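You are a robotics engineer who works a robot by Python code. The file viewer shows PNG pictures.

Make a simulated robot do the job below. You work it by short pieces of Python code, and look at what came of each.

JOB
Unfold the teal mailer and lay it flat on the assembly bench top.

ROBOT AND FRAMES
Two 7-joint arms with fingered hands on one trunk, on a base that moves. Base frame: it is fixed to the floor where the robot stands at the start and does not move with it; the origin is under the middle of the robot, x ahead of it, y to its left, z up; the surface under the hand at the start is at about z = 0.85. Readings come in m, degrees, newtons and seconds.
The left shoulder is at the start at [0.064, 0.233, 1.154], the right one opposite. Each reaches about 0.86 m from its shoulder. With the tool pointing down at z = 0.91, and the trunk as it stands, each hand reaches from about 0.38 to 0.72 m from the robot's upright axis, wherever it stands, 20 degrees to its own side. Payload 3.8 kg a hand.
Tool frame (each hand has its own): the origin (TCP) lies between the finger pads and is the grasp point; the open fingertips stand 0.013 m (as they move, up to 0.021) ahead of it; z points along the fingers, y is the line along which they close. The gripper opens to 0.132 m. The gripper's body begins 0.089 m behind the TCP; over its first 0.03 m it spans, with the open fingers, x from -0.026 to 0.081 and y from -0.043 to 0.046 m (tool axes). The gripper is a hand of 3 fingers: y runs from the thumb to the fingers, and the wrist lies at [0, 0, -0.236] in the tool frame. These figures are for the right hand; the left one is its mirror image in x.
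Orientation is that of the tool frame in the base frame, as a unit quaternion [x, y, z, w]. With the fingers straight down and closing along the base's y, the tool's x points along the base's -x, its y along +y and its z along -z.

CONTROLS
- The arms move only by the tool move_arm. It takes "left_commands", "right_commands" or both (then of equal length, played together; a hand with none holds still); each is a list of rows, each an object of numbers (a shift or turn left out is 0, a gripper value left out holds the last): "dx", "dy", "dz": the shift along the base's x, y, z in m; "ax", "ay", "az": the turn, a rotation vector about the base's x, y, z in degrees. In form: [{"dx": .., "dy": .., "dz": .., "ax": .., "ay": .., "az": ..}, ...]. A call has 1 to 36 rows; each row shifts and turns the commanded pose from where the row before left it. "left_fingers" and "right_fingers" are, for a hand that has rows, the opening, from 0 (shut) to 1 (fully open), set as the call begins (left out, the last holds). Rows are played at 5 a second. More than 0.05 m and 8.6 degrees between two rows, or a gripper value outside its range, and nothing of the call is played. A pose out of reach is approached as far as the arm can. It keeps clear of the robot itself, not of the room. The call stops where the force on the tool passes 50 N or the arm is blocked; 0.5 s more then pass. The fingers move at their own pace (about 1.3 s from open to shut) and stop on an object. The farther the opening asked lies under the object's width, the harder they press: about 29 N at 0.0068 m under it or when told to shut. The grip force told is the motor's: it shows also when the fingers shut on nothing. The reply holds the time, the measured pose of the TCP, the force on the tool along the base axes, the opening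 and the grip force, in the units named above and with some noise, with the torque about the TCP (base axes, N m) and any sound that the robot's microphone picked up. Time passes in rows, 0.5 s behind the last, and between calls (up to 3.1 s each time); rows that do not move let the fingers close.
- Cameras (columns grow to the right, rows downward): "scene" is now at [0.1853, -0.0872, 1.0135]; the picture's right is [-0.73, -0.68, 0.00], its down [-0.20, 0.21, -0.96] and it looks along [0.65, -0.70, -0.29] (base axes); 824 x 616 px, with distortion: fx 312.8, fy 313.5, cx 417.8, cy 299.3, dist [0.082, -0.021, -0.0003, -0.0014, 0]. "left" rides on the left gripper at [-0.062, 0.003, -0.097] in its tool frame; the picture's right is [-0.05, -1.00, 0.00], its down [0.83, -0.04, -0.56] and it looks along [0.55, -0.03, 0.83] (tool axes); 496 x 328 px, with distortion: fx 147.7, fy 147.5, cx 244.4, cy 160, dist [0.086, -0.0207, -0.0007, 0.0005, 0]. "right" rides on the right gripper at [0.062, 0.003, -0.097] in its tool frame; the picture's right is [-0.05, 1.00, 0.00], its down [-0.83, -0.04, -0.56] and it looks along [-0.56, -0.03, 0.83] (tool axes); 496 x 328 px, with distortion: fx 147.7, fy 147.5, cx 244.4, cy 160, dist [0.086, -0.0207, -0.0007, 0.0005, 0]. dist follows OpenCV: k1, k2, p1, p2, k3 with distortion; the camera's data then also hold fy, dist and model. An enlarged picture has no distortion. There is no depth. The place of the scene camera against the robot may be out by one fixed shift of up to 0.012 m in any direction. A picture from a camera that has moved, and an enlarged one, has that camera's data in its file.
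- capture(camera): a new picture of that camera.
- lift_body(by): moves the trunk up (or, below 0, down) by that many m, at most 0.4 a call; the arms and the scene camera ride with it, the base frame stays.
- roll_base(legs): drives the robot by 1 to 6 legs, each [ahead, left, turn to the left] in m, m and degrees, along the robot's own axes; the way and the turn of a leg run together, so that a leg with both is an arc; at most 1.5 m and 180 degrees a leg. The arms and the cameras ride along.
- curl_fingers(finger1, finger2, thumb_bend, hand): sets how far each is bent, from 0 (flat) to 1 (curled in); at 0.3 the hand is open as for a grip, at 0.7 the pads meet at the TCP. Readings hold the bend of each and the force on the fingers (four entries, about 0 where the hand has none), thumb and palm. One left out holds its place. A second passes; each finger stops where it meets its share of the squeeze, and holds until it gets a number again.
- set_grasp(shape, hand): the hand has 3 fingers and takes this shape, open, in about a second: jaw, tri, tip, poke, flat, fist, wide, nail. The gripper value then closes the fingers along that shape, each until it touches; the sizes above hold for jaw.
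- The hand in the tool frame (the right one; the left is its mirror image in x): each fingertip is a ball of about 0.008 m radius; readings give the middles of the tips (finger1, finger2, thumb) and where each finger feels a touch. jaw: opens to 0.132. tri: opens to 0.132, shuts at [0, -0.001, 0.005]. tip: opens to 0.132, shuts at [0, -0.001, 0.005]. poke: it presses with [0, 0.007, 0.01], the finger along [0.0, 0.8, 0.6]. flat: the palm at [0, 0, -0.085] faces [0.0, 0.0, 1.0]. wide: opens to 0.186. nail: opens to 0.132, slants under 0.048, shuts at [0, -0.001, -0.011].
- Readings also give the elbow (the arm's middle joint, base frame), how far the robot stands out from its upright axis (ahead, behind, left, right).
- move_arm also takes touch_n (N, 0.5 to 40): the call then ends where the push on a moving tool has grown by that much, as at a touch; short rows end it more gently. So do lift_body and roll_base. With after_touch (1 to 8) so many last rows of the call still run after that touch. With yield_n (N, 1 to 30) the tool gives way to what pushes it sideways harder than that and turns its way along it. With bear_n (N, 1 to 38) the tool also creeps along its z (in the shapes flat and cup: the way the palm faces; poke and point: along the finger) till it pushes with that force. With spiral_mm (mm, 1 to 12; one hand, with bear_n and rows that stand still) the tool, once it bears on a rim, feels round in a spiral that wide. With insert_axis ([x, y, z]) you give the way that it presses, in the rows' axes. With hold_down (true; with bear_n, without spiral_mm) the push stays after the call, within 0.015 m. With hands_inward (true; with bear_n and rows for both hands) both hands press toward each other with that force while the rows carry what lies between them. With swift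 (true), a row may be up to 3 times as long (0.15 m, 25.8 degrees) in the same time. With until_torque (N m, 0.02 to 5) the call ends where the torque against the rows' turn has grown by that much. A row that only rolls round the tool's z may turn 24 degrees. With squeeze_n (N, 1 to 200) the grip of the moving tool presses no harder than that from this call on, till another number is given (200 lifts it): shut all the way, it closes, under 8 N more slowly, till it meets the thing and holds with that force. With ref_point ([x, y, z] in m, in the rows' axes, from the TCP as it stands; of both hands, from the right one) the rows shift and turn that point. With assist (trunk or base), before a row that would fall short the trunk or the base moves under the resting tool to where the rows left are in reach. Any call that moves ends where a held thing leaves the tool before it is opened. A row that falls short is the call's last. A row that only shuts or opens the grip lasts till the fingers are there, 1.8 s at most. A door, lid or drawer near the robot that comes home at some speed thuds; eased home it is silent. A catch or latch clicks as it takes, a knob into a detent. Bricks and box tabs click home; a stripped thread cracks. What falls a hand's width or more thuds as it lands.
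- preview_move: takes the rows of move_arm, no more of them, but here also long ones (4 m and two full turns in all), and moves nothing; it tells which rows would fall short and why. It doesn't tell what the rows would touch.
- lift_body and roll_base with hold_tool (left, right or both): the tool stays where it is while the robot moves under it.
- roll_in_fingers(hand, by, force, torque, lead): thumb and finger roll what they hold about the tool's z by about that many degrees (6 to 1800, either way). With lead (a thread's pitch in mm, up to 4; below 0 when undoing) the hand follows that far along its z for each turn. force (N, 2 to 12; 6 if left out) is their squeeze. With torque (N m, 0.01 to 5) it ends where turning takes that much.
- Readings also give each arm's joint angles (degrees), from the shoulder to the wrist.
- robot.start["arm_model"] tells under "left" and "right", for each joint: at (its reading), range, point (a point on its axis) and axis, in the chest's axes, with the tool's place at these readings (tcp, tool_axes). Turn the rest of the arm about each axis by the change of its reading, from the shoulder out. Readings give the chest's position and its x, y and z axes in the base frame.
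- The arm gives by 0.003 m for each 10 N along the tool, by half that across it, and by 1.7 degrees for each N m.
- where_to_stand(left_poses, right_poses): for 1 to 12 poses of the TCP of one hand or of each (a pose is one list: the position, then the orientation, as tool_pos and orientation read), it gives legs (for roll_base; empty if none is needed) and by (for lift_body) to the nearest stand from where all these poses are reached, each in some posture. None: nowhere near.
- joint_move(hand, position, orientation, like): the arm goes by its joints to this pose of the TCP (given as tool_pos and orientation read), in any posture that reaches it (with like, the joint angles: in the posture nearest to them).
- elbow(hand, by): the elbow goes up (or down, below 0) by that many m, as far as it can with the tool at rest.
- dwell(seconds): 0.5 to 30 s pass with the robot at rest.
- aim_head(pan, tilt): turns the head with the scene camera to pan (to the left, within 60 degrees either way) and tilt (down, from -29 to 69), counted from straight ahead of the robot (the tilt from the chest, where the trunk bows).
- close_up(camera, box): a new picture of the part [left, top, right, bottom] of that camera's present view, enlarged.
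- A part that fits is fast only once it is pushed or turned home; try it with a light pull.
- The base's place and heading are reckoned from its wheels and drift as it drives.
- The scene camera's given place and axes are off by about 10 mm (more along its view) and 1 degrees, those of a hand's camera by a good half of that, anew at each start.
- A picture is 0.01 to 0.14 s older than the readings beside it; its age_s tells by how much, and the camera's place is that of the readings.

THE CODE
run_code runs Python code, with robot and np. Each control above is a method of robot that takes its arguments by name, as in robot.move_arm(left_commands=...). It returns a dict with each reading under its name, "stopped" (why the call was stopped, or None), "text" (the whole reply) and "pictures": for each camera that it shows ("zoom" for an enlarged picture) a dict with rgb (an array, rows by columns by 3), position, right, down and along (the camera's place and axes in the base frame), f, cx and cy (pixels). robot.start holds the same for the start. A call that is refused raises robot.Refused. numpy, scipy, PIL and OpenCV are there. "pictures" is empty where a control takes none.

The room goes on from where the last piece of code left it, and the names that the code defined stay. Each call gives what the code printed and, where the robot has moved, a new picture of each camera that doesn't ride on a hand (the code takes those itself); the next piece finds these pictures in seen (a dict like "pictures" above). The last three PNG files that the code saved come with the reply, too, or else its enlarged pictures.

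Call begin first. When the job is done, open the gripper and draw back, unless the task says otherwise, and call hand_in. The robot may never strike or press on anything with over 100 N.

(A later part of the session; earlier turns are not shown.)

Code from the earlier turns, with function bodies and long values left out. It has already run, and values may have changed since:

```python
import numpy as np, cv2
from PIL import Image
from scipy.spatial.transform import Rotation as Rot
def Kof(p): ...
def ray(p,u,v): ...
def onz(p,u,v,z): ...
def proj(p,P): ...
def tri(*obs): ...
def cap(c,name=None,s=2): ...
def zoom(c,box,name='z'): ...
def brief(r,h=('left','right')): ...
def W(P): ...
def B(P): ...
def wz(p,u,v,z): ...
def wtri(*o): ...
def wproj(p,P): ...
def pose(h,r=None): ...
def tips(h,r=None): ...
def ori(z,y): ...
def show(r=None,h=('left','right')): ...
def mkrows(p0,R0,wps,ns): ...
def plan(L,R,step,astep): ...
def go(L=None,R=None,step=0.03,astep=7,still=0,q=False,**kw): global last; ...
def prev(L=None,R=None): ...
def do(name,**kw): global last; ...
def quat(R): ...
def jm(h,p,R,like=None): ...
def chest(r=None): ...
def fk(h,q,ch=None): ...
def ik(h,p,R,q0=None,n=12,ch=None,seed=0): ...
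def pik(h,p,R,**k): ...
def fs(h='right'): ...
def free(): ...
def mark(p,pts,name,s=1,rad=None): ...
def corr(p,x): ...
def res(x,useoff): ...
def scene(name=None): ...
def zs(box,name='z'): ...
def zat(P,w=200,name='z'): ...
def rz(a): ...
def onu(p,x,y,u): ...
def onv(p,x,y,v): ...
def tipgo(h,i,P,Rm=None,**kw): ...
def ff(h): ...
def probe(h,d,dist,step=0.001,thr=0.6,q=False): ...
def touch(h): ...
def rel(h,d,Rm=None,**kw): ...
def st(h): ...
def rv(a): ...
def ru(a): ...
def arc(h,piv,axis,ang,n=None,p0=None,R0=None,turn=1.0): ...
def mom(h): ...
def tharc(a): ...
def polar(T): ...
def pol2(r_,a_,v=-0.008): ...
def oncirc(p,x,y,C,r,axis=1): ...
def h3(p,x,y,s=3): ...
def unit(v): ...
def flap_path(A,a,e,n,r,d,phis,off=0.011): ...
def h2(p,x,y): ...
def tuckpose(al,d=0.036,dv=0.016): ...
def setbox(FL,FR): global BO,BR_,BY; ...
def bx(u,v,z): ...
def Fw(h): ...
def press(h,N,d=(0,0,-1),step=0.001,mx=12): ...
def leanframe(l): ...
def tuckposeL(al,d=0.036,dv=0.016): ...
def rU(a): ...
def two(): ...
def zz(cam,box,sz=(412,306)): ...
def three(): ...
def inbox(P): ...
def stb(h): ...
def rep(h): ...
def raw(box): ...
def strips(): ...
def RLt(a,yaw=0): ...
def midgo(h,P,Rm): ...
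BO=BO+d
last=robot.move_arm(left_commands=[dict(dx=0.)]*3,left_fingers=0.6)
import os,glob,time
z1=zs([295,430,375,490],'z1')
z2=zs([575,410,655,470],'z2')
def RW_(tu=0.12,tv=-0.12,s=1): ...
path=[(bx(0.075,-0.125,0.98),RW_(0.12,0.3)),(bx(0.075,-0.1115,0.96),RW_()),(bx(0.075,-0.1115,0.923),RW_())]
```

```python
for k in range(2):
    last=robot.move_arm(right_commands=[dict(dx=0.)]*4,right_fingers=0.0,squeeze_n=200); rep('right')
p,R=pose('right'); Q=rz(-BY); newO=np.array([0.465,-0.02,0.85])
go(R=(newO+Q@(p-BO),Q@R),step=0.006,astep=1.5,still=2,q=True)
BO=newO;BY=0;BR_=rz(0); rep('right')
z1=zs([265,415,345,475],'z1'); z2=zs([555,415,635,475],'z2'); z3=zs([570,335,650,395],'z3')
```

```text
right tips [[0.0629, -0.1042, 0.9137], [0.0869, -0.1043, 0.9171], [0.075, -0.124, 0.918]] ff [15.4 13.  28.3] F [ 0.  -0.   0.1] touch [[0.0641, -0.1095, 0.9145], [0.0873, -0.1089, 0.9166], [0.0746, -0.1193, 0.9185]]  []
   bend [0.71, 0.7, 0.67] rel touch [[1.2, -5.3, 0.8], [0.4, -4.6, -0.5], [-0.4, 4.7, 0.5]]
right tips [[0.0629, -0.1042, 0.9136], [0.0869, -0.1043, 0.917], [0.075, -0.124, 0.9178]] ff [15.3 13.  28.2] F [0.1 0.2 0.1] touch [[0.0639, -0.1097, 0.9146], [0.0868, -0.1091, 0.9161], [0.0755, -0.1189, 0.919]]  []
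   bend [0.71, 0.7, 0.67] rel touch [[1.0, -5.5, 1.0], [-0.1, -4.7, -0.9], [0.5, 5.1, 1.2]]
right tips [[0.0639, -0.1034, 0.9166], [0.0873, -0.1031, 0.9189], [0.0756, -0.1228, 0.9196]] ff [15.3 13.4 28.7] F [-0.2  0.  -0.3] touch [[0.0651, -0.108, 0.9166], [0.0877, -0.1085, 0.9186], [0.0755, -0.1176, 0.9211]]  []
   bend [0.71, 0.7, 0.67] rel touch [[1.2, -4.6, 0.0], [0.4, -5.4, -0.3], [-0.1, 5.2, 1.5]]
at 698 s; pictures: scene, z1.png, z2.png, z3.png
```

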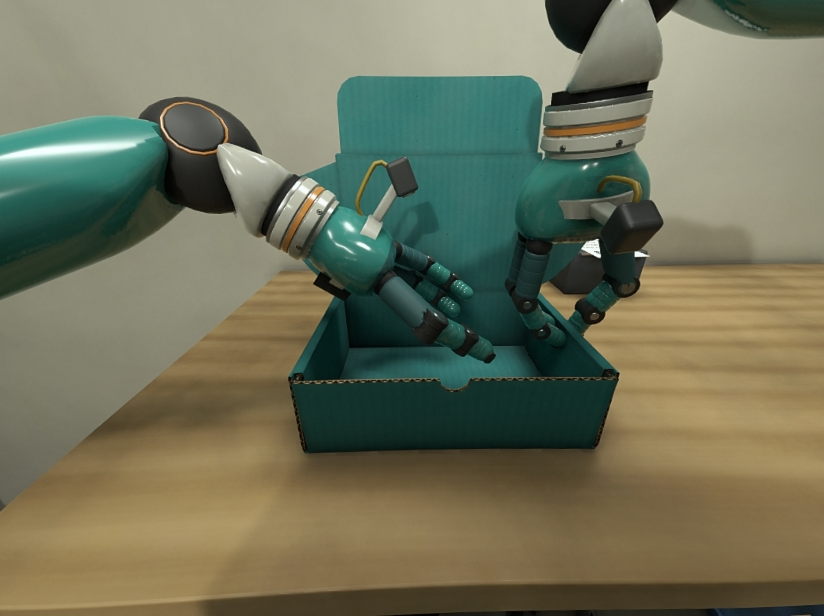

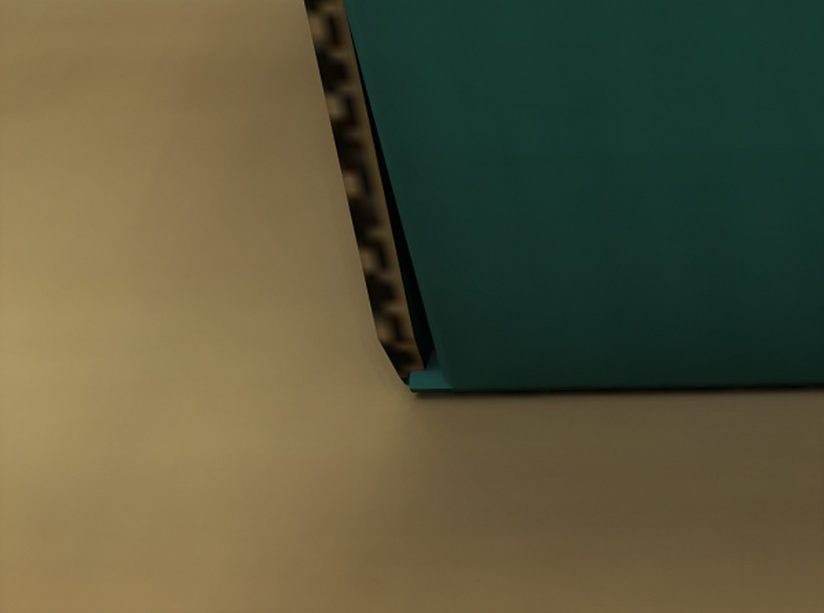

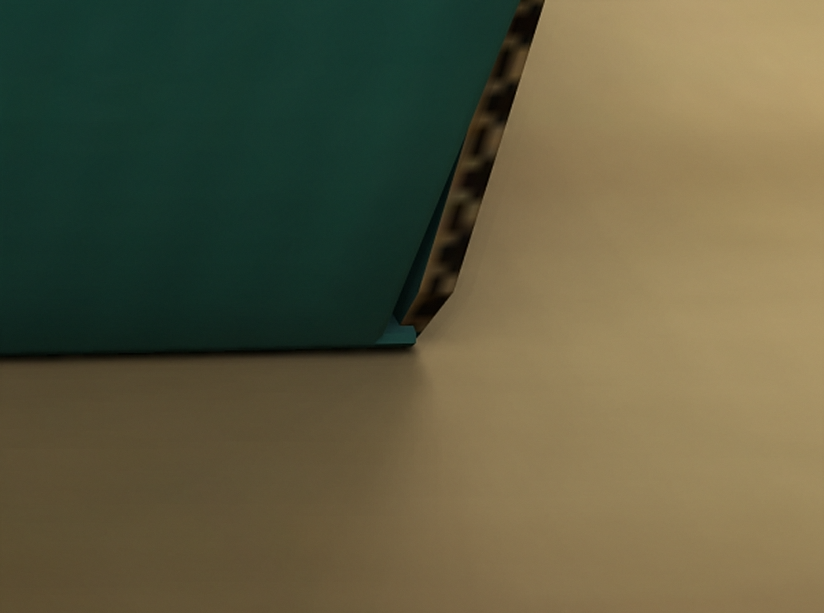

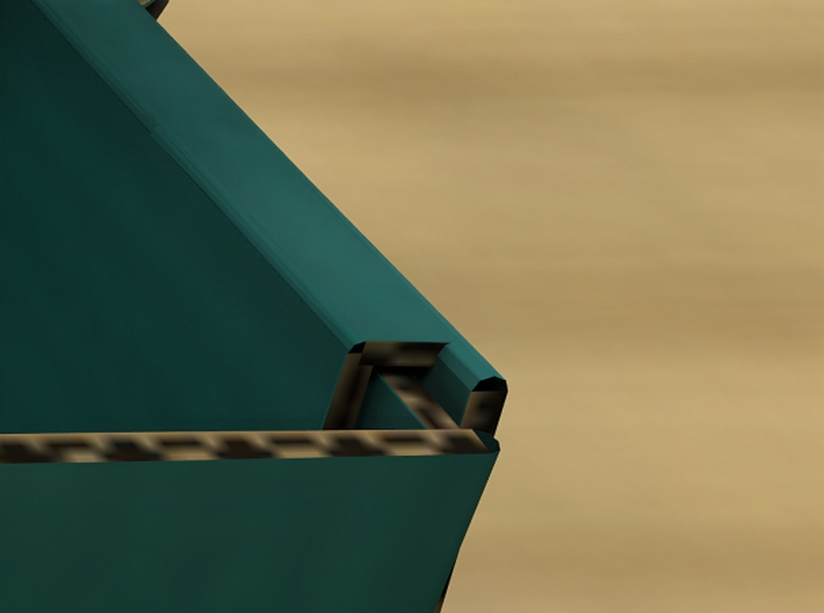

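```python
setbox(wz(z1,406,394,.85),wz(z2,418,347,.85))
last=robot.move_arm(left_commands=[dict(dx=0.)]*3,left_fingers=0.4)
t=np.array(last['left_fingertips'])
best=min(np.arange(-15,15,0.5),key=lambda a:abs((RLt(50)@Rot.from_euler('z',a,degrees=True).as_matrix()@(t[1]-t[2]))[2]))
RF=RLt(50)@Rot.from_euler('z',best,degrees=True).as_matrix(); print(best)
path=[(bx(0.075,-0.035,0.905),RF),(bx(0.075,-0.048,0.873),RF)]
prev(path,None)
go(L=path,still=1,q=True,touch_n=4); rep('left')
rel('left',[0,0,-0.012],touch_n=5,q=True); rep('left'); stb('right')
```

```text
box [ 0.4634 -0.0217  0.85  ] 1.0 0.2316
10.5
every row is in reach
left fingertips at the last pose, as now bent (base frame): [[0.384, -0.546, 0.883], [0.394, -0.533, 0.865], [0.33, -0.505, 0.865]]
left tips [[0.1062, -0.0612, 0.8829], [0.111, -0.0464, 0.8654], [0.0405, -0.0446, 0.8654]] ff [0.  0.  0.1] F [-0.1 -0.1 -0.5] touch None  []
   bend [0.54, 0.54, 0.54] rel touch None
left tips [[0.1068, -0.0618, 0.8823], [0.1115, -0.047, 0.8648], [0.0411, -0.0451, 0.8648]] ff [0.1 0.  0.8] F [ 0.6 -0.9  1.2] touch [None, None, [0.0385, -0.0486, 0.854]] stopped in row 1 (left hand): the force on the tool changed by as much as was asked; the commanded pose now lies on the row's line, as far along as the tool got []
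   bend [0.54, 0.54, 0.54] rel touch [None, None, [-2.6, -3.6, -10.8]]
right tips [[0.0638, -0.103, 0.9165], [0.0873, -0.1032, 0.9188], [0.0753, -0.1248, 0.9199]] ff [15.9 12.8 28.5] F [-0.8  0.6 -0.7] touch [[0.0651, -0.1076, 0.9156], [0.0877, -0.1083, 0.9189], [0.0749, -0.1181, 0.9201]] stopped in row 1 (left hand): the force on the tool changed by as much as was asked; the commanded pose now lies on the row's line, as far along as the tool got []
at 703 s; pictures: scene
```

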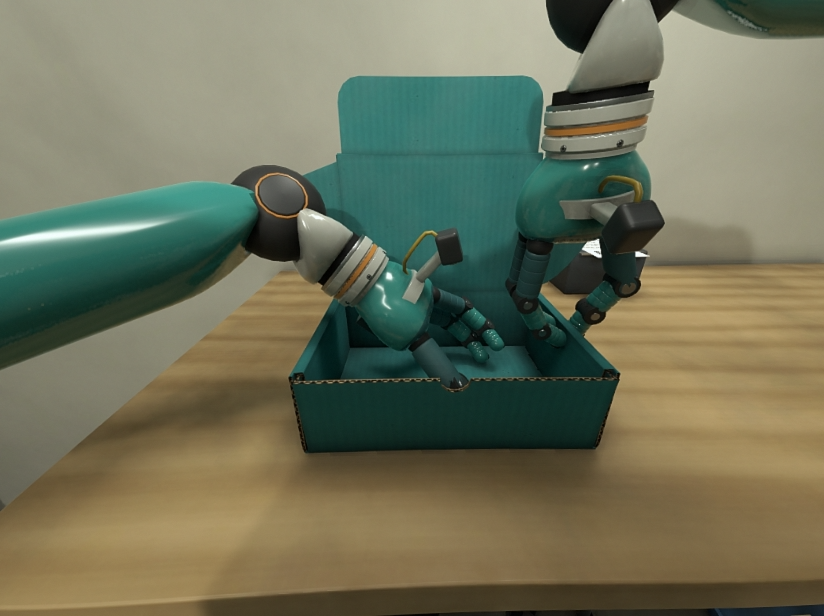

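```python
rel('left',[0,-0.012,0.003],q=True)
p0,R0=pose('left')
for i in range(1,14):
    go(L=(p0-np.array([0,0,0.002*i]),R0),q=True)
    if Fw('left')[2]>26 or last['stopped']: break
rep('left')
def endpic(): 
    S=scene(); c=wproj(S,bx(0.003,-0.11,0.923))[0]
    return raw([int(c[0]-24),int(c[1]-20),int(c[0]+24),int(c[1]+16)])[::2,::2]
ims=[endpic()]
pR,RR0=pose('right')
for i in range(1,7):
    go(R=(pR+np.array([0,0,0.003*i]),RR0),q=True); rep('right'); print('   L',(Fw('left')@BR_).round(1))
    ims.append(endpic())
    if last['stopped'] or Fw('right')[2]<-27 or Fw('left')[2]>42: break
while len(ims)%3: ims.append(ims[-1]*0)
Image.fromarray(np.vstack([np.hstack(ims[i:i+3]) for i in range(0,len(ims),3)])).save('st.png')
```

```text
left tips [[0.105, -0.0753, 0.881], [0.1096, -0.0608, 0.8632], [0.0402, -0.0576, 0.8655]] ff [ 0.   1.3 42.8] F [-5.1 -1.  44.3] touch [None, [0.1105, -0.0645, 0.8539], [0.0368, -0.0615, 0.8542]]  []
   bend [0.54, 0.54, 0.54] rel touch [None, [0.9, -3.7, -9.3], [-3.4, -3.9, -11.3]]
right tips [[0.0636, -0.103, 0.9168], [0.0871, -0.1032, 0.919], [0.075, -0.1248, 0.9203]] ff [15.7 11.7 27.7] F [ 4.6  0.1 -4.6] touch [[0.0637, -0.1078, 0.9156], [0.0873, -0.1083, 0.9193], [0.0743, -0.118, 0.9199]]  []
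   bend [0.71, 0.7, 0.67] rel touch [[0.0, -4.8, -1.2], [0.1, -5.0, 0.3], [-0.7, 6.8, -0.4]]
   L [-5.1  0.9 44.1]
at 709 s; pictures: scene, st.png
```

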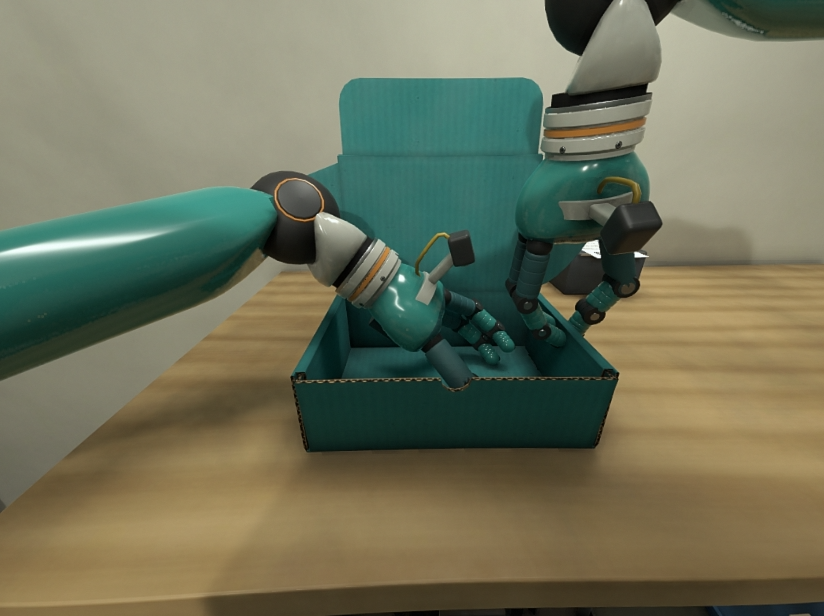

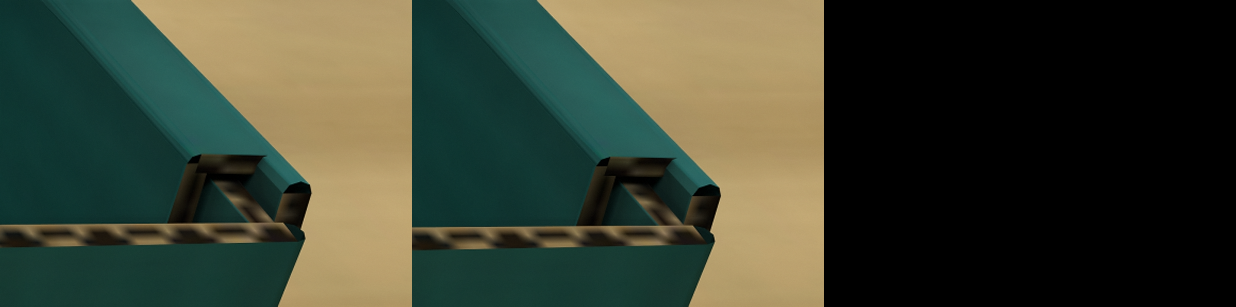

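```python
last=robot.move_arm(left_commands=[dict(dz=0.003)]); rep('left')
ims=[endpic()]
for i in range(1,9):
    last=robot.move_arm(right_commands=[dict(dz=0.003)]); rep('right'); print('   L',(Fw('left')@BR_).round(1),ff('left'))
    ims.append(endpic())
    if last['stopped'] or Fw('right')[2]<-27 or Fw('left')[2]>44: break
while len(ims)%3: ims.append(ims[-1]*0)
Image.fromarray(np.vstack([np.hstack(ims[i:i+3]) for i in range(0,len(ims),3)])).save('st.png')
```

```text
left tips [[0.1068, -0.073, 0.8809], [0.1125, -0.0586, 0.8628], [0.0407, -0.0568, 0.8635]] ff [ 0.1  0.  37.7] F [-2.8 -1.1 37.2] touch [None, None, [0.0375, -0.0602, 0.8534]]  []
   bend [0.54, 0.54, 0.54] rel touch [None, None, [-3.2, -3.4, -10.1]]
right tips [[0.063, -0.1042, 0.9152], [0.0867, -0.1039, 0.9188], [0.0746, -0.1256, 0.92]] ff [15.1 11.2 25.4] F [  4.9   0.9 -13.6] touch [[0.0643, -0.1087, 0.916], [0.087, -0.1091, 0.9187], [0.0742, -0.1191, 0.9204]]  []
   bend [0.71, 0.7, 0.67] rel touch [[1.3, -4.5, 0.8], [0.4, -5.1, -0.1], [-0.5, 6.4, 0.4]]
   L [-3.5 -0.4 38.1] [ 0.   0.  37.8]
right tips [[0.0626, -0.1042, 0.9159], [0.0862, -0.104, 0.9195], [0.0742, -0.1256, 0.9207]] ff [14.8 10.8 24.4] F [  3.5   1.1 -16.8] touch [[0.0636, -0.1086, 0.917], [0.0861, -0.1095, 0.9199], [0.0733, -0.1184, 0.9208]]  []
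   bend [0.71, 0.7, 0.67] rel touch [[1.1, -4.3, 1.1], [-0.1, -5.5, 0.4], [-0.9, 7.2, 0.1]]
   L [-3.5 -0.9 36.7] [ 0.   0.7 35.9]
right tips [[0.0619, -0.1034, 0.9174], [0.0856, -0.1032, 0.9209], [0.0735, -0.1248, 0.9222]] ff [12.2 11.3 24.1] F [  3.1  -1.2 -21.2] touch [[0.063, -0.1084, 0.9165], [0.086, -0.1086, 0.9207], [0.0734, -0.1186, 0.9221]]  []
   bend [0.7, 0.7, 0.67] rel touch [[1.2, -4.9, -0.9], [0.5, -5.4, -0.2], [-0.2, 6.2, -0.1]]
   L [-3.5  1.6 39. ] [ 0.   3.1 35.1]
right tips [[0.0616, -0.1045, 0.9185], [0.0858, -0.1031, 0.921], [0.0733, -0.1259, 0.9232]] ff [12.  11.7 23.7] F [  2.4  -0.4 -24.7] touch [[0.0631, -0.1091, 0.9179], [0.0857, -0.1089, 0.9207], [0.073, -0.1188, 0.9234]]  []
   bend [0.7, 0.7, 0.67] rel touch [[1.5, -4.6, -0.6], [-0.0, -5.9, -0.3], [-0.3, 7.1, 0.2]]
   L [-4.8  0.9 38.4] [ 0.   6.2 33. ]
right tips [[0.0643, -0.1055, 0.9368], [0.0878, -0.1055, 0.9399], [0.0758, -0.1128, 0.9412]] ff [0.1 0.  0.1] F [ 0.1  0.  -0.1] touch None stopped in row 1 (right hand): the held thing left the tool; the commanded pose is now the measured one []
   bend [0.72, 0.72, 0.7] rel touch None
   L [ 0.5 -0.4  2.6] [0.  0.  2.8]
at 713 s; pictures: scene, st.png
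```

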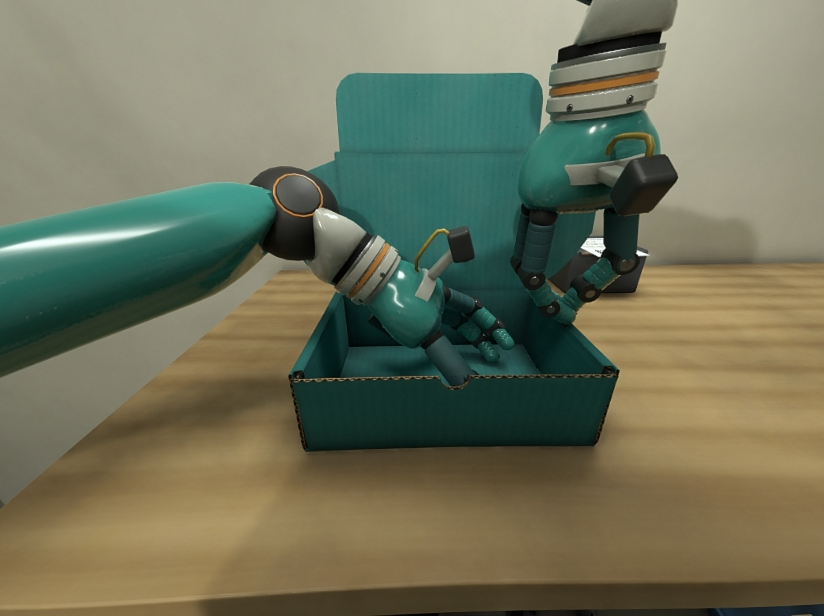

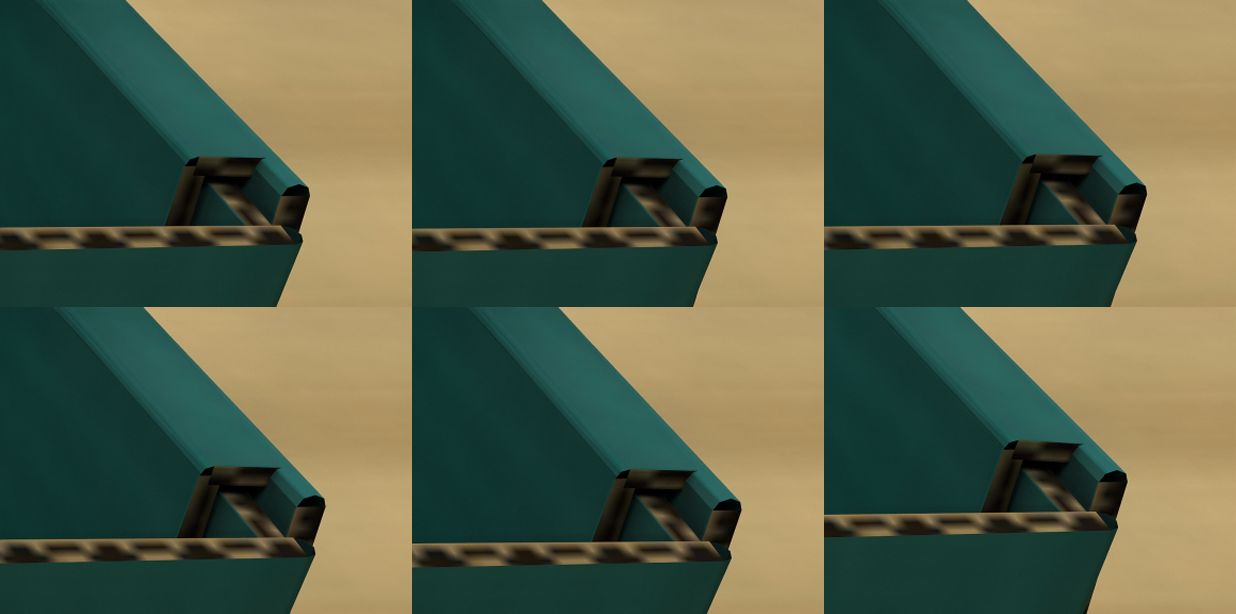

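```python
print([l for l in last['text'].split('\n') if 'sound' in l or 'click' in l or 'heard' in l])
pl=cap('left','l0',2)
a=zoom('left',[170,70,330,176],'za')
z3=zs([570,335,650,395],'z3')
```

```text
[]
at 713 s; pictures: l0.png, za.png, z3.png
```

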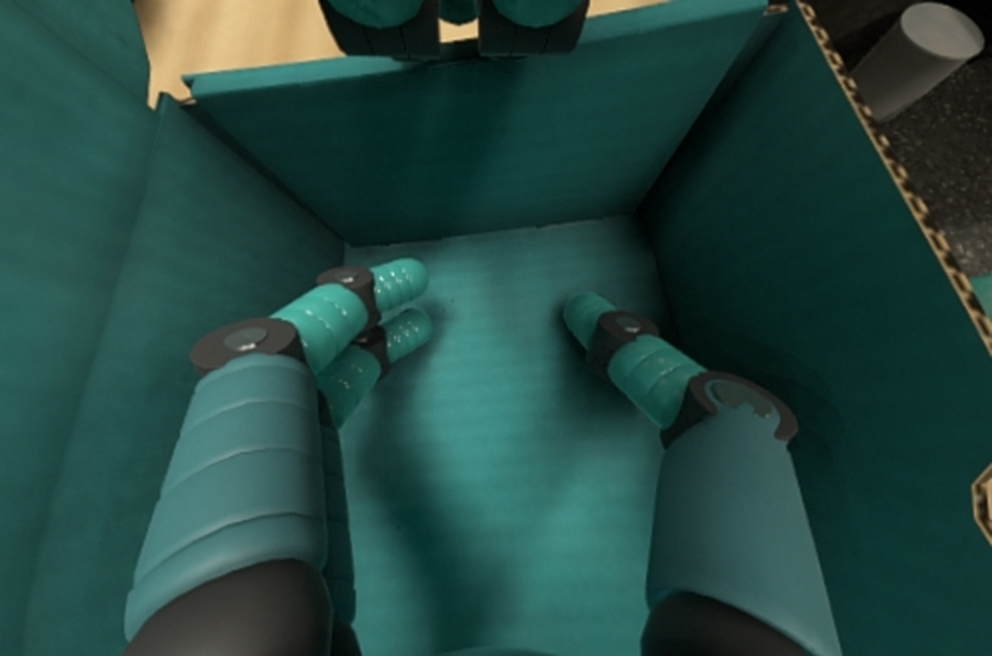

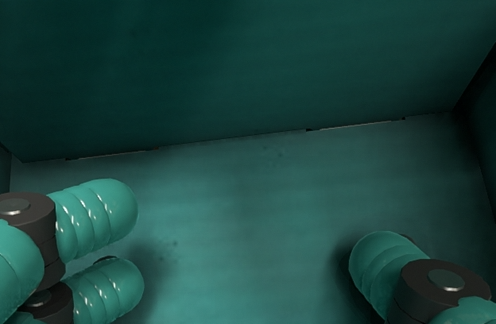

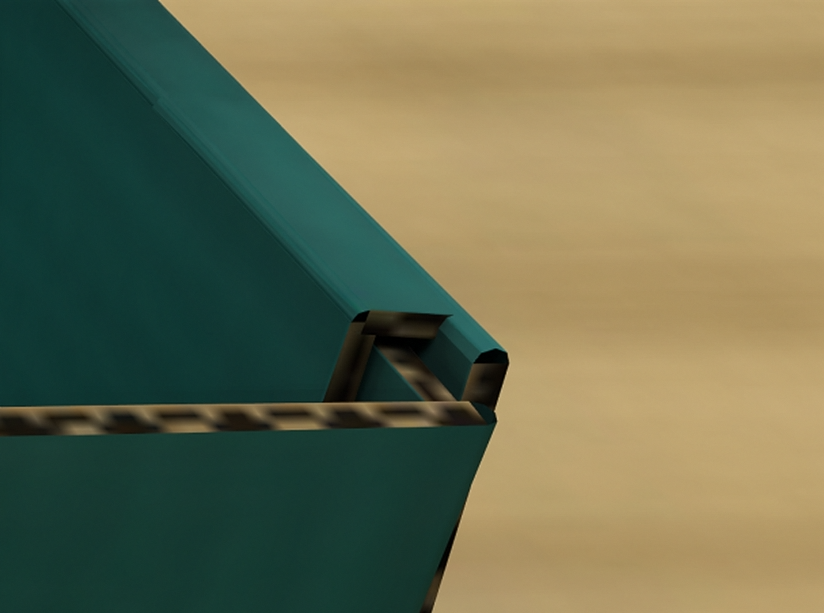

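```python
last=robot.move_arm(right_commands=[dict(dx=0.)]*4,right_fingers=0.3)
for tv in (-0.2,-0.27,-0.36):
  for tu in (0.05,0.15):
    print(tv,tu); prev(None,[(bx(0.075,-0.112,0.95),RW_(tu,tv)),(bx(0.075,-0.112,0.918),RW_(tu,tv))])
print(robot.start['arm_model']['right'].keys() if hasattr(robot.start['arm_model']['right'],'keys') else robot.start['arm_model']['right'])
```

```text
-0.2 0.05
every row is in reach
right fingertips at the last pose, as now bent (base frame): [[0.335, -0.55, 0.907], [0.356, -0.56, 0.909], [0.323, -0.605, 0.92]]
-0.2 0.15
every row is in reach
right fingertips at the last pose, as now bent (base frame): [[0.336, -0.55, 0.906], [0.357, -0.56, 0.91], [0.323, -0.605, 0.92]]
-0.27 0.05
every row is in reach
right fingertips at the last pose, as now bent (base frame): [[0.334, -0.55, 0.906], [0.356, -0.561, 0.907], [0.323, -0.605, 0.922]]
-0.27 0.15
every row is in reach
right fingertips at the last pose, as now bent (base frame): [[0.336, -0.551, 0.905], [0.357, -0.561, 0.908], [0.323, -0.605, 0.922]]
-0.36 0.05
every row is in reach
right fingertips at the last pose, as now bent (base frame): [[0.334, -0.551, 0.903], [0.356, -0.562, 0.905], [0.323, -0.605, 0.924]]
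-0.36 0.15
every row is in reach
right fingertips at the last pose, as now bent (base frame): [[0.335, -0.552, 0.902], [0.357, -0.562, 0.906], [0.323, -0.604, 0.924]]
dict_keys(['at', 'range', 'point', 'axis', 'slides', 'tcp', 'tool_axes'])
at 715 s; pictures: scene
```

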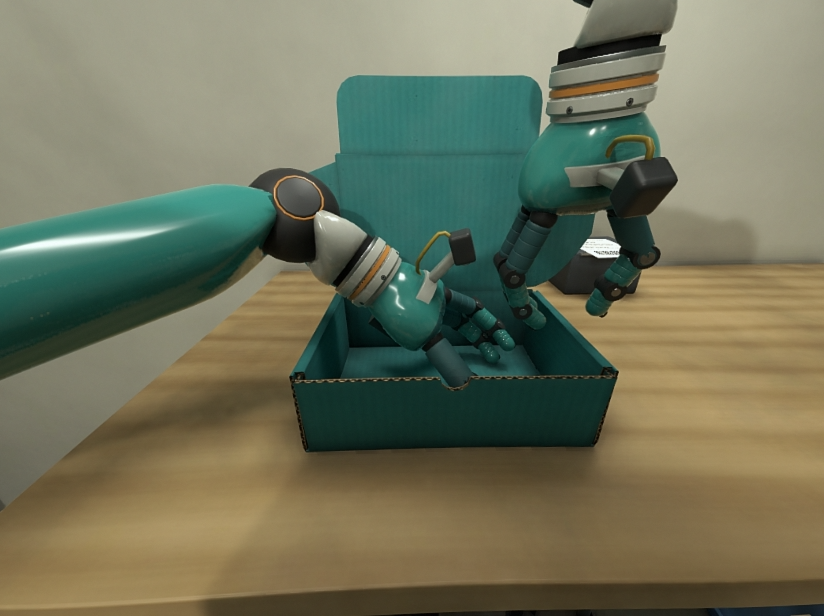

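```python
go(R=[(bx(0.075,-0.112,0.945),RW_(0.03,0.0)),(bx(0.075,-0.112,0.917),RW_(0.03,0.0))],still=1,q=True,touch_n=4)
for k in range(2):
    last=robot.move_arm(right_commands=[dict(dx=0.)]*3,right_fingers=0.0)
rep('right')
def pressL(N,h='left'):
    global last
    for i in range(25):
        f=Fw(h)[2]
        if f>N-3: break
        last=robot.move_arm(**{h+'_commands':[dict(dz=-float(np.clip((N-f)*0.00012,0.0005,0.002))),dict(dz=0.)]})
    print('press',(Fw(h)@BR_).round(1),ff(h))
pressL(30)
ims=[endpic()]
pR,RR0=pose('right'); piv=bx(0.075,-0.118,0.913)
for lift,roll in ((0.004,0),(0.006,4),(0.008,8),(0.009,12),(0.010,16),(0.011,20),(0.012,24),(0.013,28)):
    Q=Rot.from_rotvec(BR_[:,0]*np.radians(roll)).as_matrix()
    go(R=(piv+Q@(pR-piv)+np.array([0,0,lift]),Q@RR0),q=True); rep('right'); print('   roll',roll,'M',mom('right'),'L',(Fw('left')@BR_).round(1),ff('left'))
    ims.append(endpic())
    if last['stopped'] or Fw('left')[2]>45: break
while len(ims)%3: ims.append(ims[-1]*0)
Image.fromarray(np.vstack([np.hstack(ims[i:i+3]) for i in range(0,len(ims),3)])).save('st.png')
```

```text
right tips [[0.0622, -0.1036, 0.9117], [0.0862, -0.1032, 0.9119], [0.0753, -0.1246, 0.9134]] ff [14.2 11.8 25.3] F [-0.   0.1  0.3] touch [[0.0624, -0.1082, 0.9104], [0.0865, -0.1082, 0.9113], [0.0745, -0.1181, 0.9135]]  []
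   bend [0.7, 0.7, 0.67] rel touch [[0.3, -4.6, -1.3], [0.3, -4.9, -0.6], [-0.9, 6.5, 0.1]]
press [-2.2  4.5 27.1] [ 0.   2.9 24.1]
right tips [[0.0619, -0.1038, 0.9122], [0.0859, -0.1034, 0.9123], [0.0737, -0.1244, 0.9128]] ff [12.8 11.7 24.9] F [ 3.5 -0.9 -6.8] touch [[0.0622, -0.1081, 0.9106], [0.0868, -0.1081, 0.9121], [0.0753, -0.1187, 0.9138]]  []
   bend [0.7, 0.7, 0.67] rel touch [[0.2, -4.3, -1.6], [0.8, -4.7, -0.2], [1.6, 5.8, 1.0]]
   roll 0 M [ 0.03 -0.03 -0.05] L [-3.   4.3 26. ] [ 0.   3.9 22.9]
right tips [[0.0624, -0.105, 0.9147], [0.0867, -0.1046, 0.9163], [0.0745, -0.1256, 0.9151]] ff [11.5 10.8 23.4] F [  2.6  -1.4 -18.9] touch [[0.0634, -0.1101, 0.9148], [0.0873, -0.1099, 0.917], [0.0747, -0.1189, 0.9151]]  []
   bend [0.7, 0.7, 0.67] rel touch [[1.0, -5.1, 0.1], [0.6, -5.3, 0.7], [0.2, 6.8, -0.0]]
   roll 4 M [ 0.01  0.01 -0.03] L [-3.   1.2 27.4] [ 0.   8.  19.3]
right tips [[0.0609, -0.104, 0.9174], [0.0852, -0.1037, 0.9189], [0.0729, -0.1246, 0.9164]] ff [11.2 10.9 24.4] F [  4.3  -3.  -24.3] touch [[0.0625, -0.1093, 0.9175], [0.086, -0.1094, 0.9189], [0.0741, -0.1188, 0.918]]  []
   bend [0.7, 0.7, 0.67] rel touch [[1.6, -5.4, 0.1], [0.8, -5.7, 0.0], [1.1, 5.8, 1.6]]
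   roll 8 M [-0.05 -0.04  0.02] L [-4.5  1.7 31.6] [ 0.1  9.8 20.9]
right tips [[0.061, -0.1033, 0.9202], [0.0853, -0.103, 0.9224], [0.073, -0.1236, 0.9185]] ff [11.3 11.2 24.3] F [  3.   -2.5 -26.6] touch [[0.0623, -0.1091, 0.9197], [0.0857, -0.1082, 0.9218], [0.0742, -0.1182, 0.9184]]  []
   bend [0.7, 0.7, 0.67] rel touch [[1.4, -5.8, -0.5], [0.3, -5.3, -0.6], [1.2, 5.4, -0.1]]
   roll 12 M [-0.08 -0.06 -0.01] L [-4.6  4.4 33.7] [ 0.  11.1 23. ]
right tips [[0.0622, -0.1047, 0.9234], [0.0866, -0.1044, 0.9254], [0.0752, -0.1263, 0.9201]] ff [11.8 11.7 24.6] F [  3.5  -1.6 -28.1] touch [[0.0632, -0.1109, 0.9241], [0.0878, -0.1103, 0.9258], [0.0743, -0.1189, 0.92]]  []
   bend [0.7, 0.7, 0.67] rel touch [[1.0, -6.1, 0.7], [1.2, -5.9, 0.4], [-0.9, 7.4, -0.1]]
   roll 16 M [-0.1   0.01  0.02] L [-5.   3.2 35.9] [ 0.  11.7 24.2]
right tips [[0.0628, -0.1032, 0.9263], [0.0858, -0.1031, 0.9285], [0.0746, -0.1238, 0.9221]] ff [11.4 11.2 24.8] F [  3.5  -2.8 -27.6] touch [[0.0634, -0.1089, 0.9263], [0.0868, -0.1093, 0.929], [0.0749, -0.1174, 0.9219]]  []
   bend [0.7, 0.71, 0.67] rel touch [[0.6, -5.7, -0.0], [1.1, -6.2, 0.5], [0.3, 6.4, -0.2]]
   roll 20 M [-0.13  0.01  0.01] L [-4.4  2.8 32.9] [ 0.  12.  22.2]
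right tips [[0.0618, -0.1045, 0.9276], [0.0848, -0.1045, 0.9296], [0.0739, -0.1255, 0.9215]] ff [11.9 11.7 25.4] F [  3.8  -1.3 -27.4] touch [[0.0628, -0.1097, 0.9273], [0.0852, -0.1099, 0.9289], [0.074, -0.1195, 0.9201]]  []
   bend [0.7, 0.7, 0.67] rel touch [[1.0, -5.1, -0.3], [0.4, -5.4, -0.7], [0.1, 5.9, -1.4]]
   roll 24 M [-0.15 -0.03 -0.01] L [-4.7  2.4 32.7] [ 0.  12.2 21.2]
right tips [[0.0633, -0.1132, 0.9441], [0.0873, -0.114, 0.9449], [0.0748, -0.1155, 0.9435]] ff [0.1 0.1 0. ] F [-1.1  0.3 -0.6] touch None  []
   bend [0.75, 0.75, 0.69] rel touch None
   roll 28 M [-0.02 -0.04 -0.03] L [-3.   2.3 27.9] [ 0.   4.5 22.5]
at 731 s; pictures: scene, st.png
```

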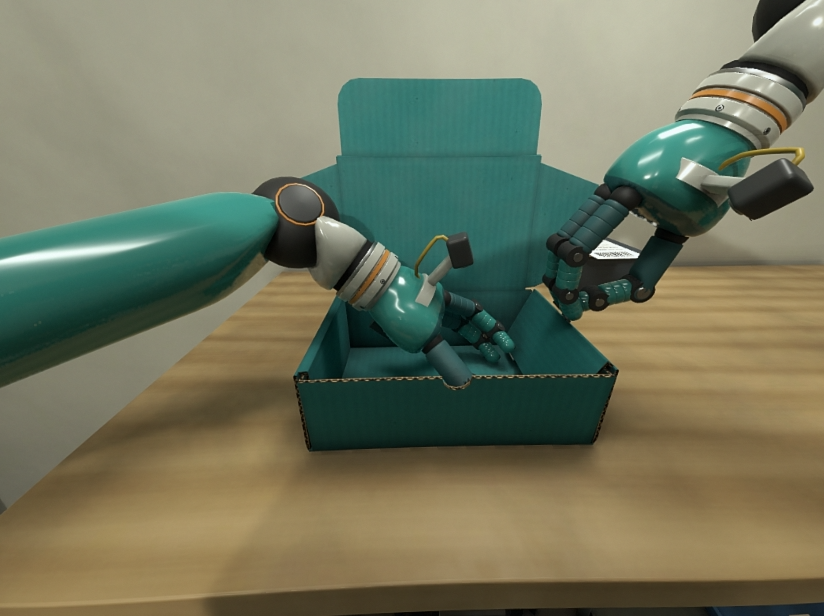

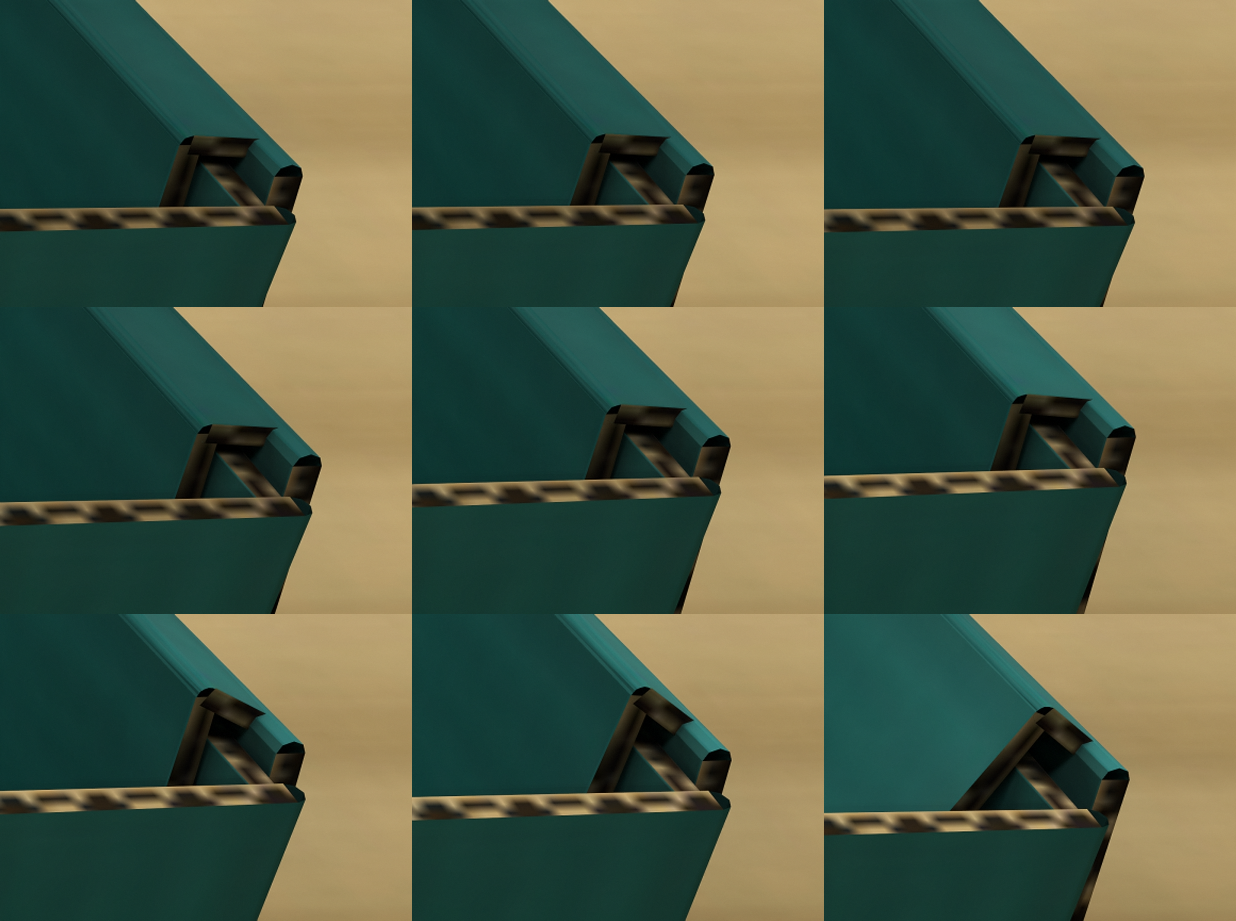

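```python
last=robot.move_arm(left_commands=[dict(dz=0.003)]*3,right_commands=[dict(dz=0.01)]*3)
go(L=(pose('left')[0]+np.array([0,0.04,0.03]),None),q=True)
pl=cap('left','l0',2)
go(L=(pose('left')[0]+np.array([0,0.06,0.07]),None),right_fingers=None,q=True) if False else go(L=(pose('left')[0]+np.array([0,0.06,0.07]),None),q=True)
z1=zs([265,415,345,475],'z1'); z2=zs([555,415,635,475],'z2')
```

```text
at 734 s; pictures: scene, l0.png, z1.png, z2.png
```

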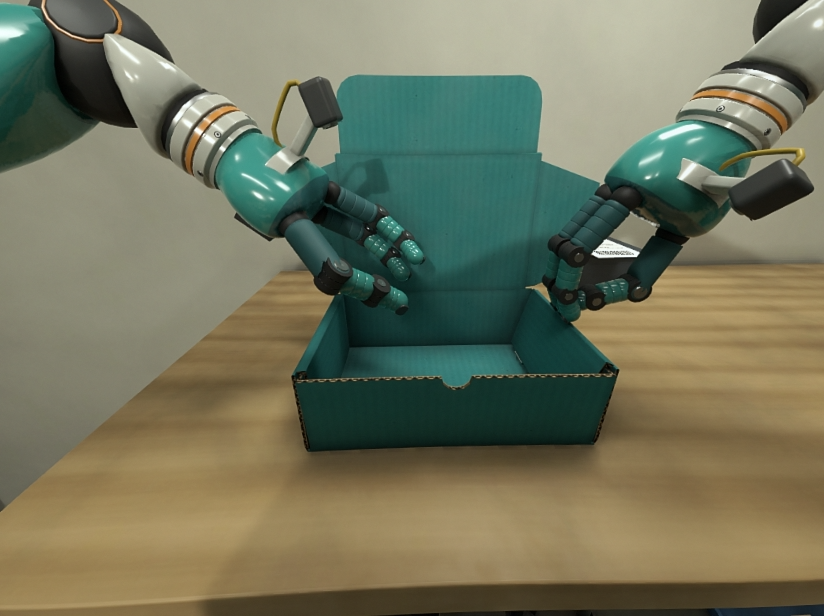

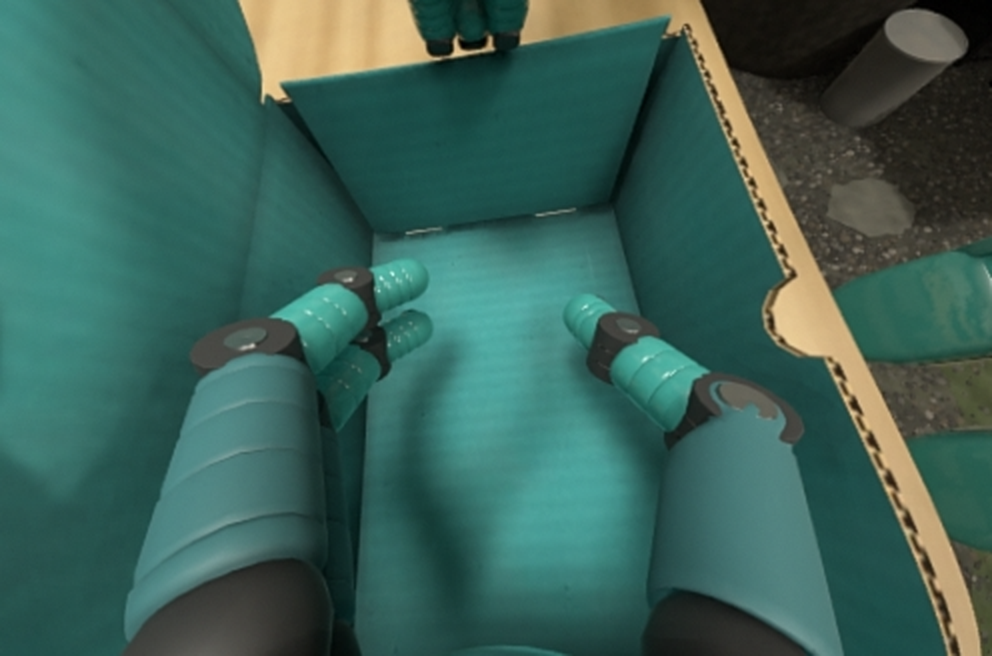

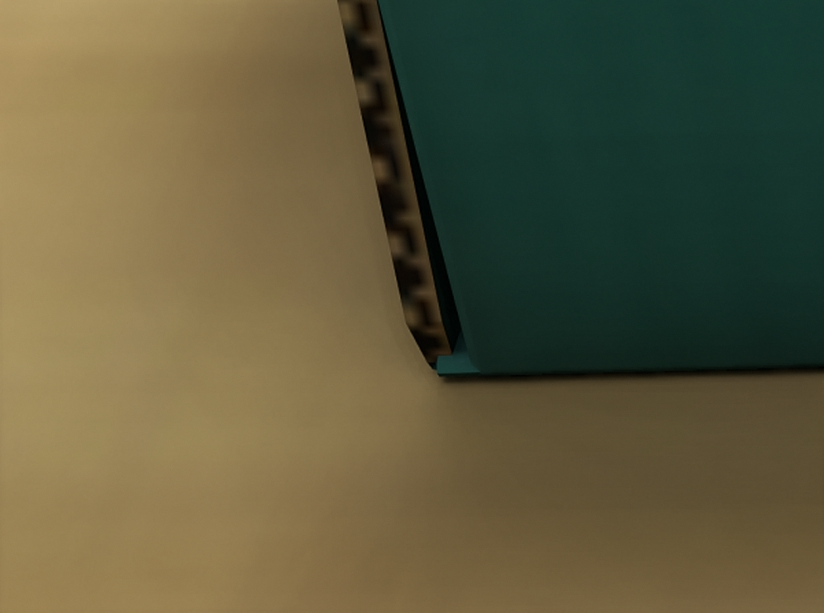

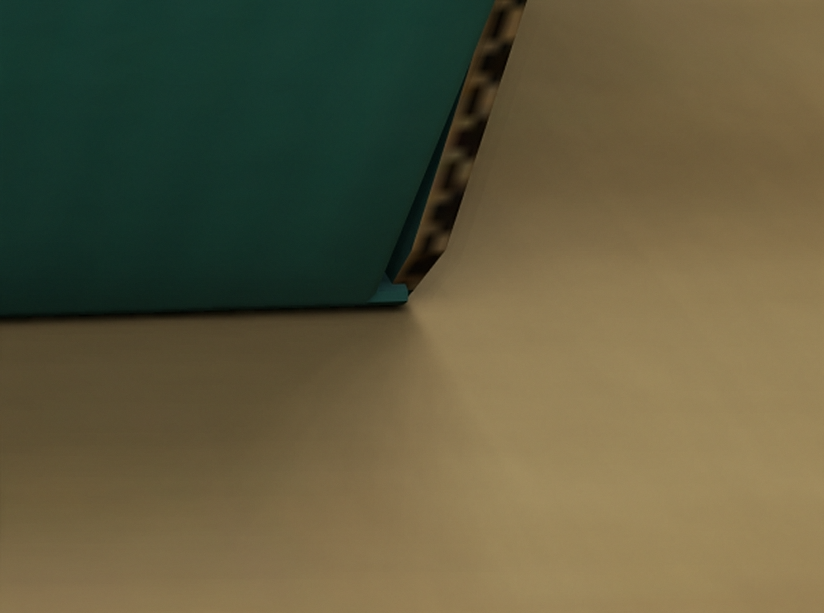

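```python
setbox(wz(z1,434,376,.85),wz(z2,411,305,.85))
rel('right',[0,-0.005,0.04],q=True); stb('right')
last=robot.move_arm(right_commands=[dict(dx=0.)]*5,right_fingers=0.4); print(last['right_fingertips'],last['right_bend'],last['stopped'])
pathL=[(bx(0.075,0.10,0.99),BR_@rz(-45)@ori([0,-0.4,-1],[1,0,0])),(bx(0.075,0.112,0.97),RW_(0.03,0,-1))]
prev(pathL+[(bx(0.075,0.112,0.917),RW_(0.03,0,-1))],None)
def RRt(a,yaw=0):
    a=np.radians(a); return BR_@rz(yaw)@ori([0,np.sin(a),-np.cos(a)],[1,0,0])
RFr=RRt(50)@Rot.from_euler('z',-11.5,degrees=True).as_matrix()
t=np.array(last['right_fingertips']); print((t@RFr.T).round(4))
pathR=[(bx(0.075,-0.06,1.0),RRt(45)),(bx(0.075,0.0,0.95),RFr),(bx(0.075,0.045,0.90),RFr),(bx(0.075,0.06,0.875),RFr)]
prev(None,pathR)
```

```text
box [ 0.4662 -0.0233  0.85  ] 1.6 0.2314
right tips [[0.0597, -0.1164, 0.9813], [0.0837, -0.1169, 0.9825], [0.072, -0.1194, 0.9827]] ff [0. 0. 0.] F [ 0.5 -0.2 -0.4] touch None  []
[[0.0121, 0.0341, 0.0057], [-0.0124, 0.0344, 0.0055], [0.0, -0.035, 0.0035]] [0.54, 0.54, 0.54] None
every row is in reach
left fingertips at the last pose, as now bent (base frame): [[0.4, -0.401, 0.912], [0.422, -0.41, 0.913], [0.438, -0.34, 0.914]]
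[[ 0.0305  0.0172  0.0106]
 [ 0.0361  0.0018 -0.0076]
 [-0.0342 -0.0027 -0.0076]]
every row is in reach
right fingertips at the last pose, as now bent (base frame): [[0.44, -0.418, 0.884], [0.439, -0.433, 0.866], [0.373, -0.409, 0.866]]
at 737 s; pictures: scene
```

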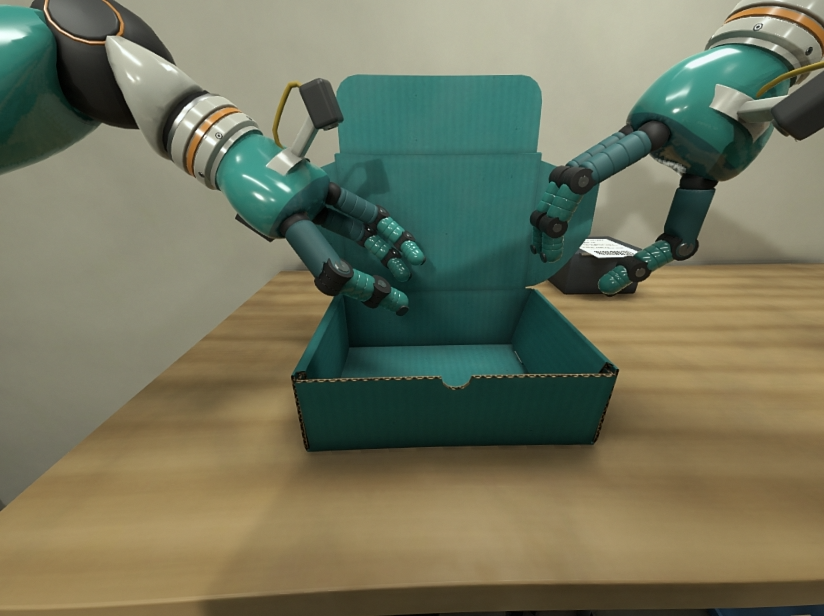

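```python
go(L=pathL,left_fingers=0.3,q=True)
go(L=(bx(0.075,0.112,0.917),RW_(0.03,0,-1)),still=1,q=True,touch_n=4); rep('left')
go(R=pathR[:2],q=True)
go(R=pathR[2:],still=1,q=True,touch_n=4); rep('right')
for k in range(2):
    last=robot.move_arm(left_commands=[dict(dx=0.)]*3,left_fingers=0.0,squeeze_n=200)
rep('left')
rel('right',[0,0,-0.012],touch_n=4,q=True); rep('right')
```

```text
left tips [[0.0634, 0.0826, 0.9137], [0.0871, 0.0839, 0.915], [0.0756, 0.1398, 0.9164]] ff [0.1 0.  0. ] F [-0.2  0.6 -0.3] touch None  []
   bend [0.58, 0.58, 0.58] rel touch None
right tips [[0.1064, 0.0779, 0.887], [0.1117, 0.0624, 0.8689], [0.0413, 0.0593, 0.8686]] ff [0.1 0.1 0.1] F [-0.  -0.4 -0.4] touch None  []
   bend [0.54, 0.54, 0.54] rel touch None
left tips [[0.0629, 0.1025, 0.9126], [0.0865, 0.1036, 0.9133], [0.0746, 0.1245, 0.916]] ff [13.  14.3 27.1] F [ 0.  -0.4 -0.1] touch [[0.0623, 0.1075, 0.9138], [0.0854, 0.1081, 0.9141], [0.0748, 0.1185, 0.9156]]  []
   bend [0.69, 0.69, 0.68] rel touch [[-0.7, 5.0, 1.2], [-1.1, 4.6, 0.8], [0.2, -5.9, -0.4]]
right tips [[0.1069, 0.0778, 0.8839], [0.1122, 0.0623, 0.8657], [0.0418, 0.059, 0.8655]] ff [0.1 0.  1.4] F [-0.   0.6  1.3] touch [None, None, [0.0389, 0.0641, 0.8541]] stopped in row 1 (right hand): the force on the tool changed by as much as was asked; the commanded pose now lies on the row's line, as far along as the tool got []
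   bend [0.54, 0.54, 0.54] rel touch [None, None, [-2.9, 5.0, -11.4]]
at 756 s; pictures: scene
```

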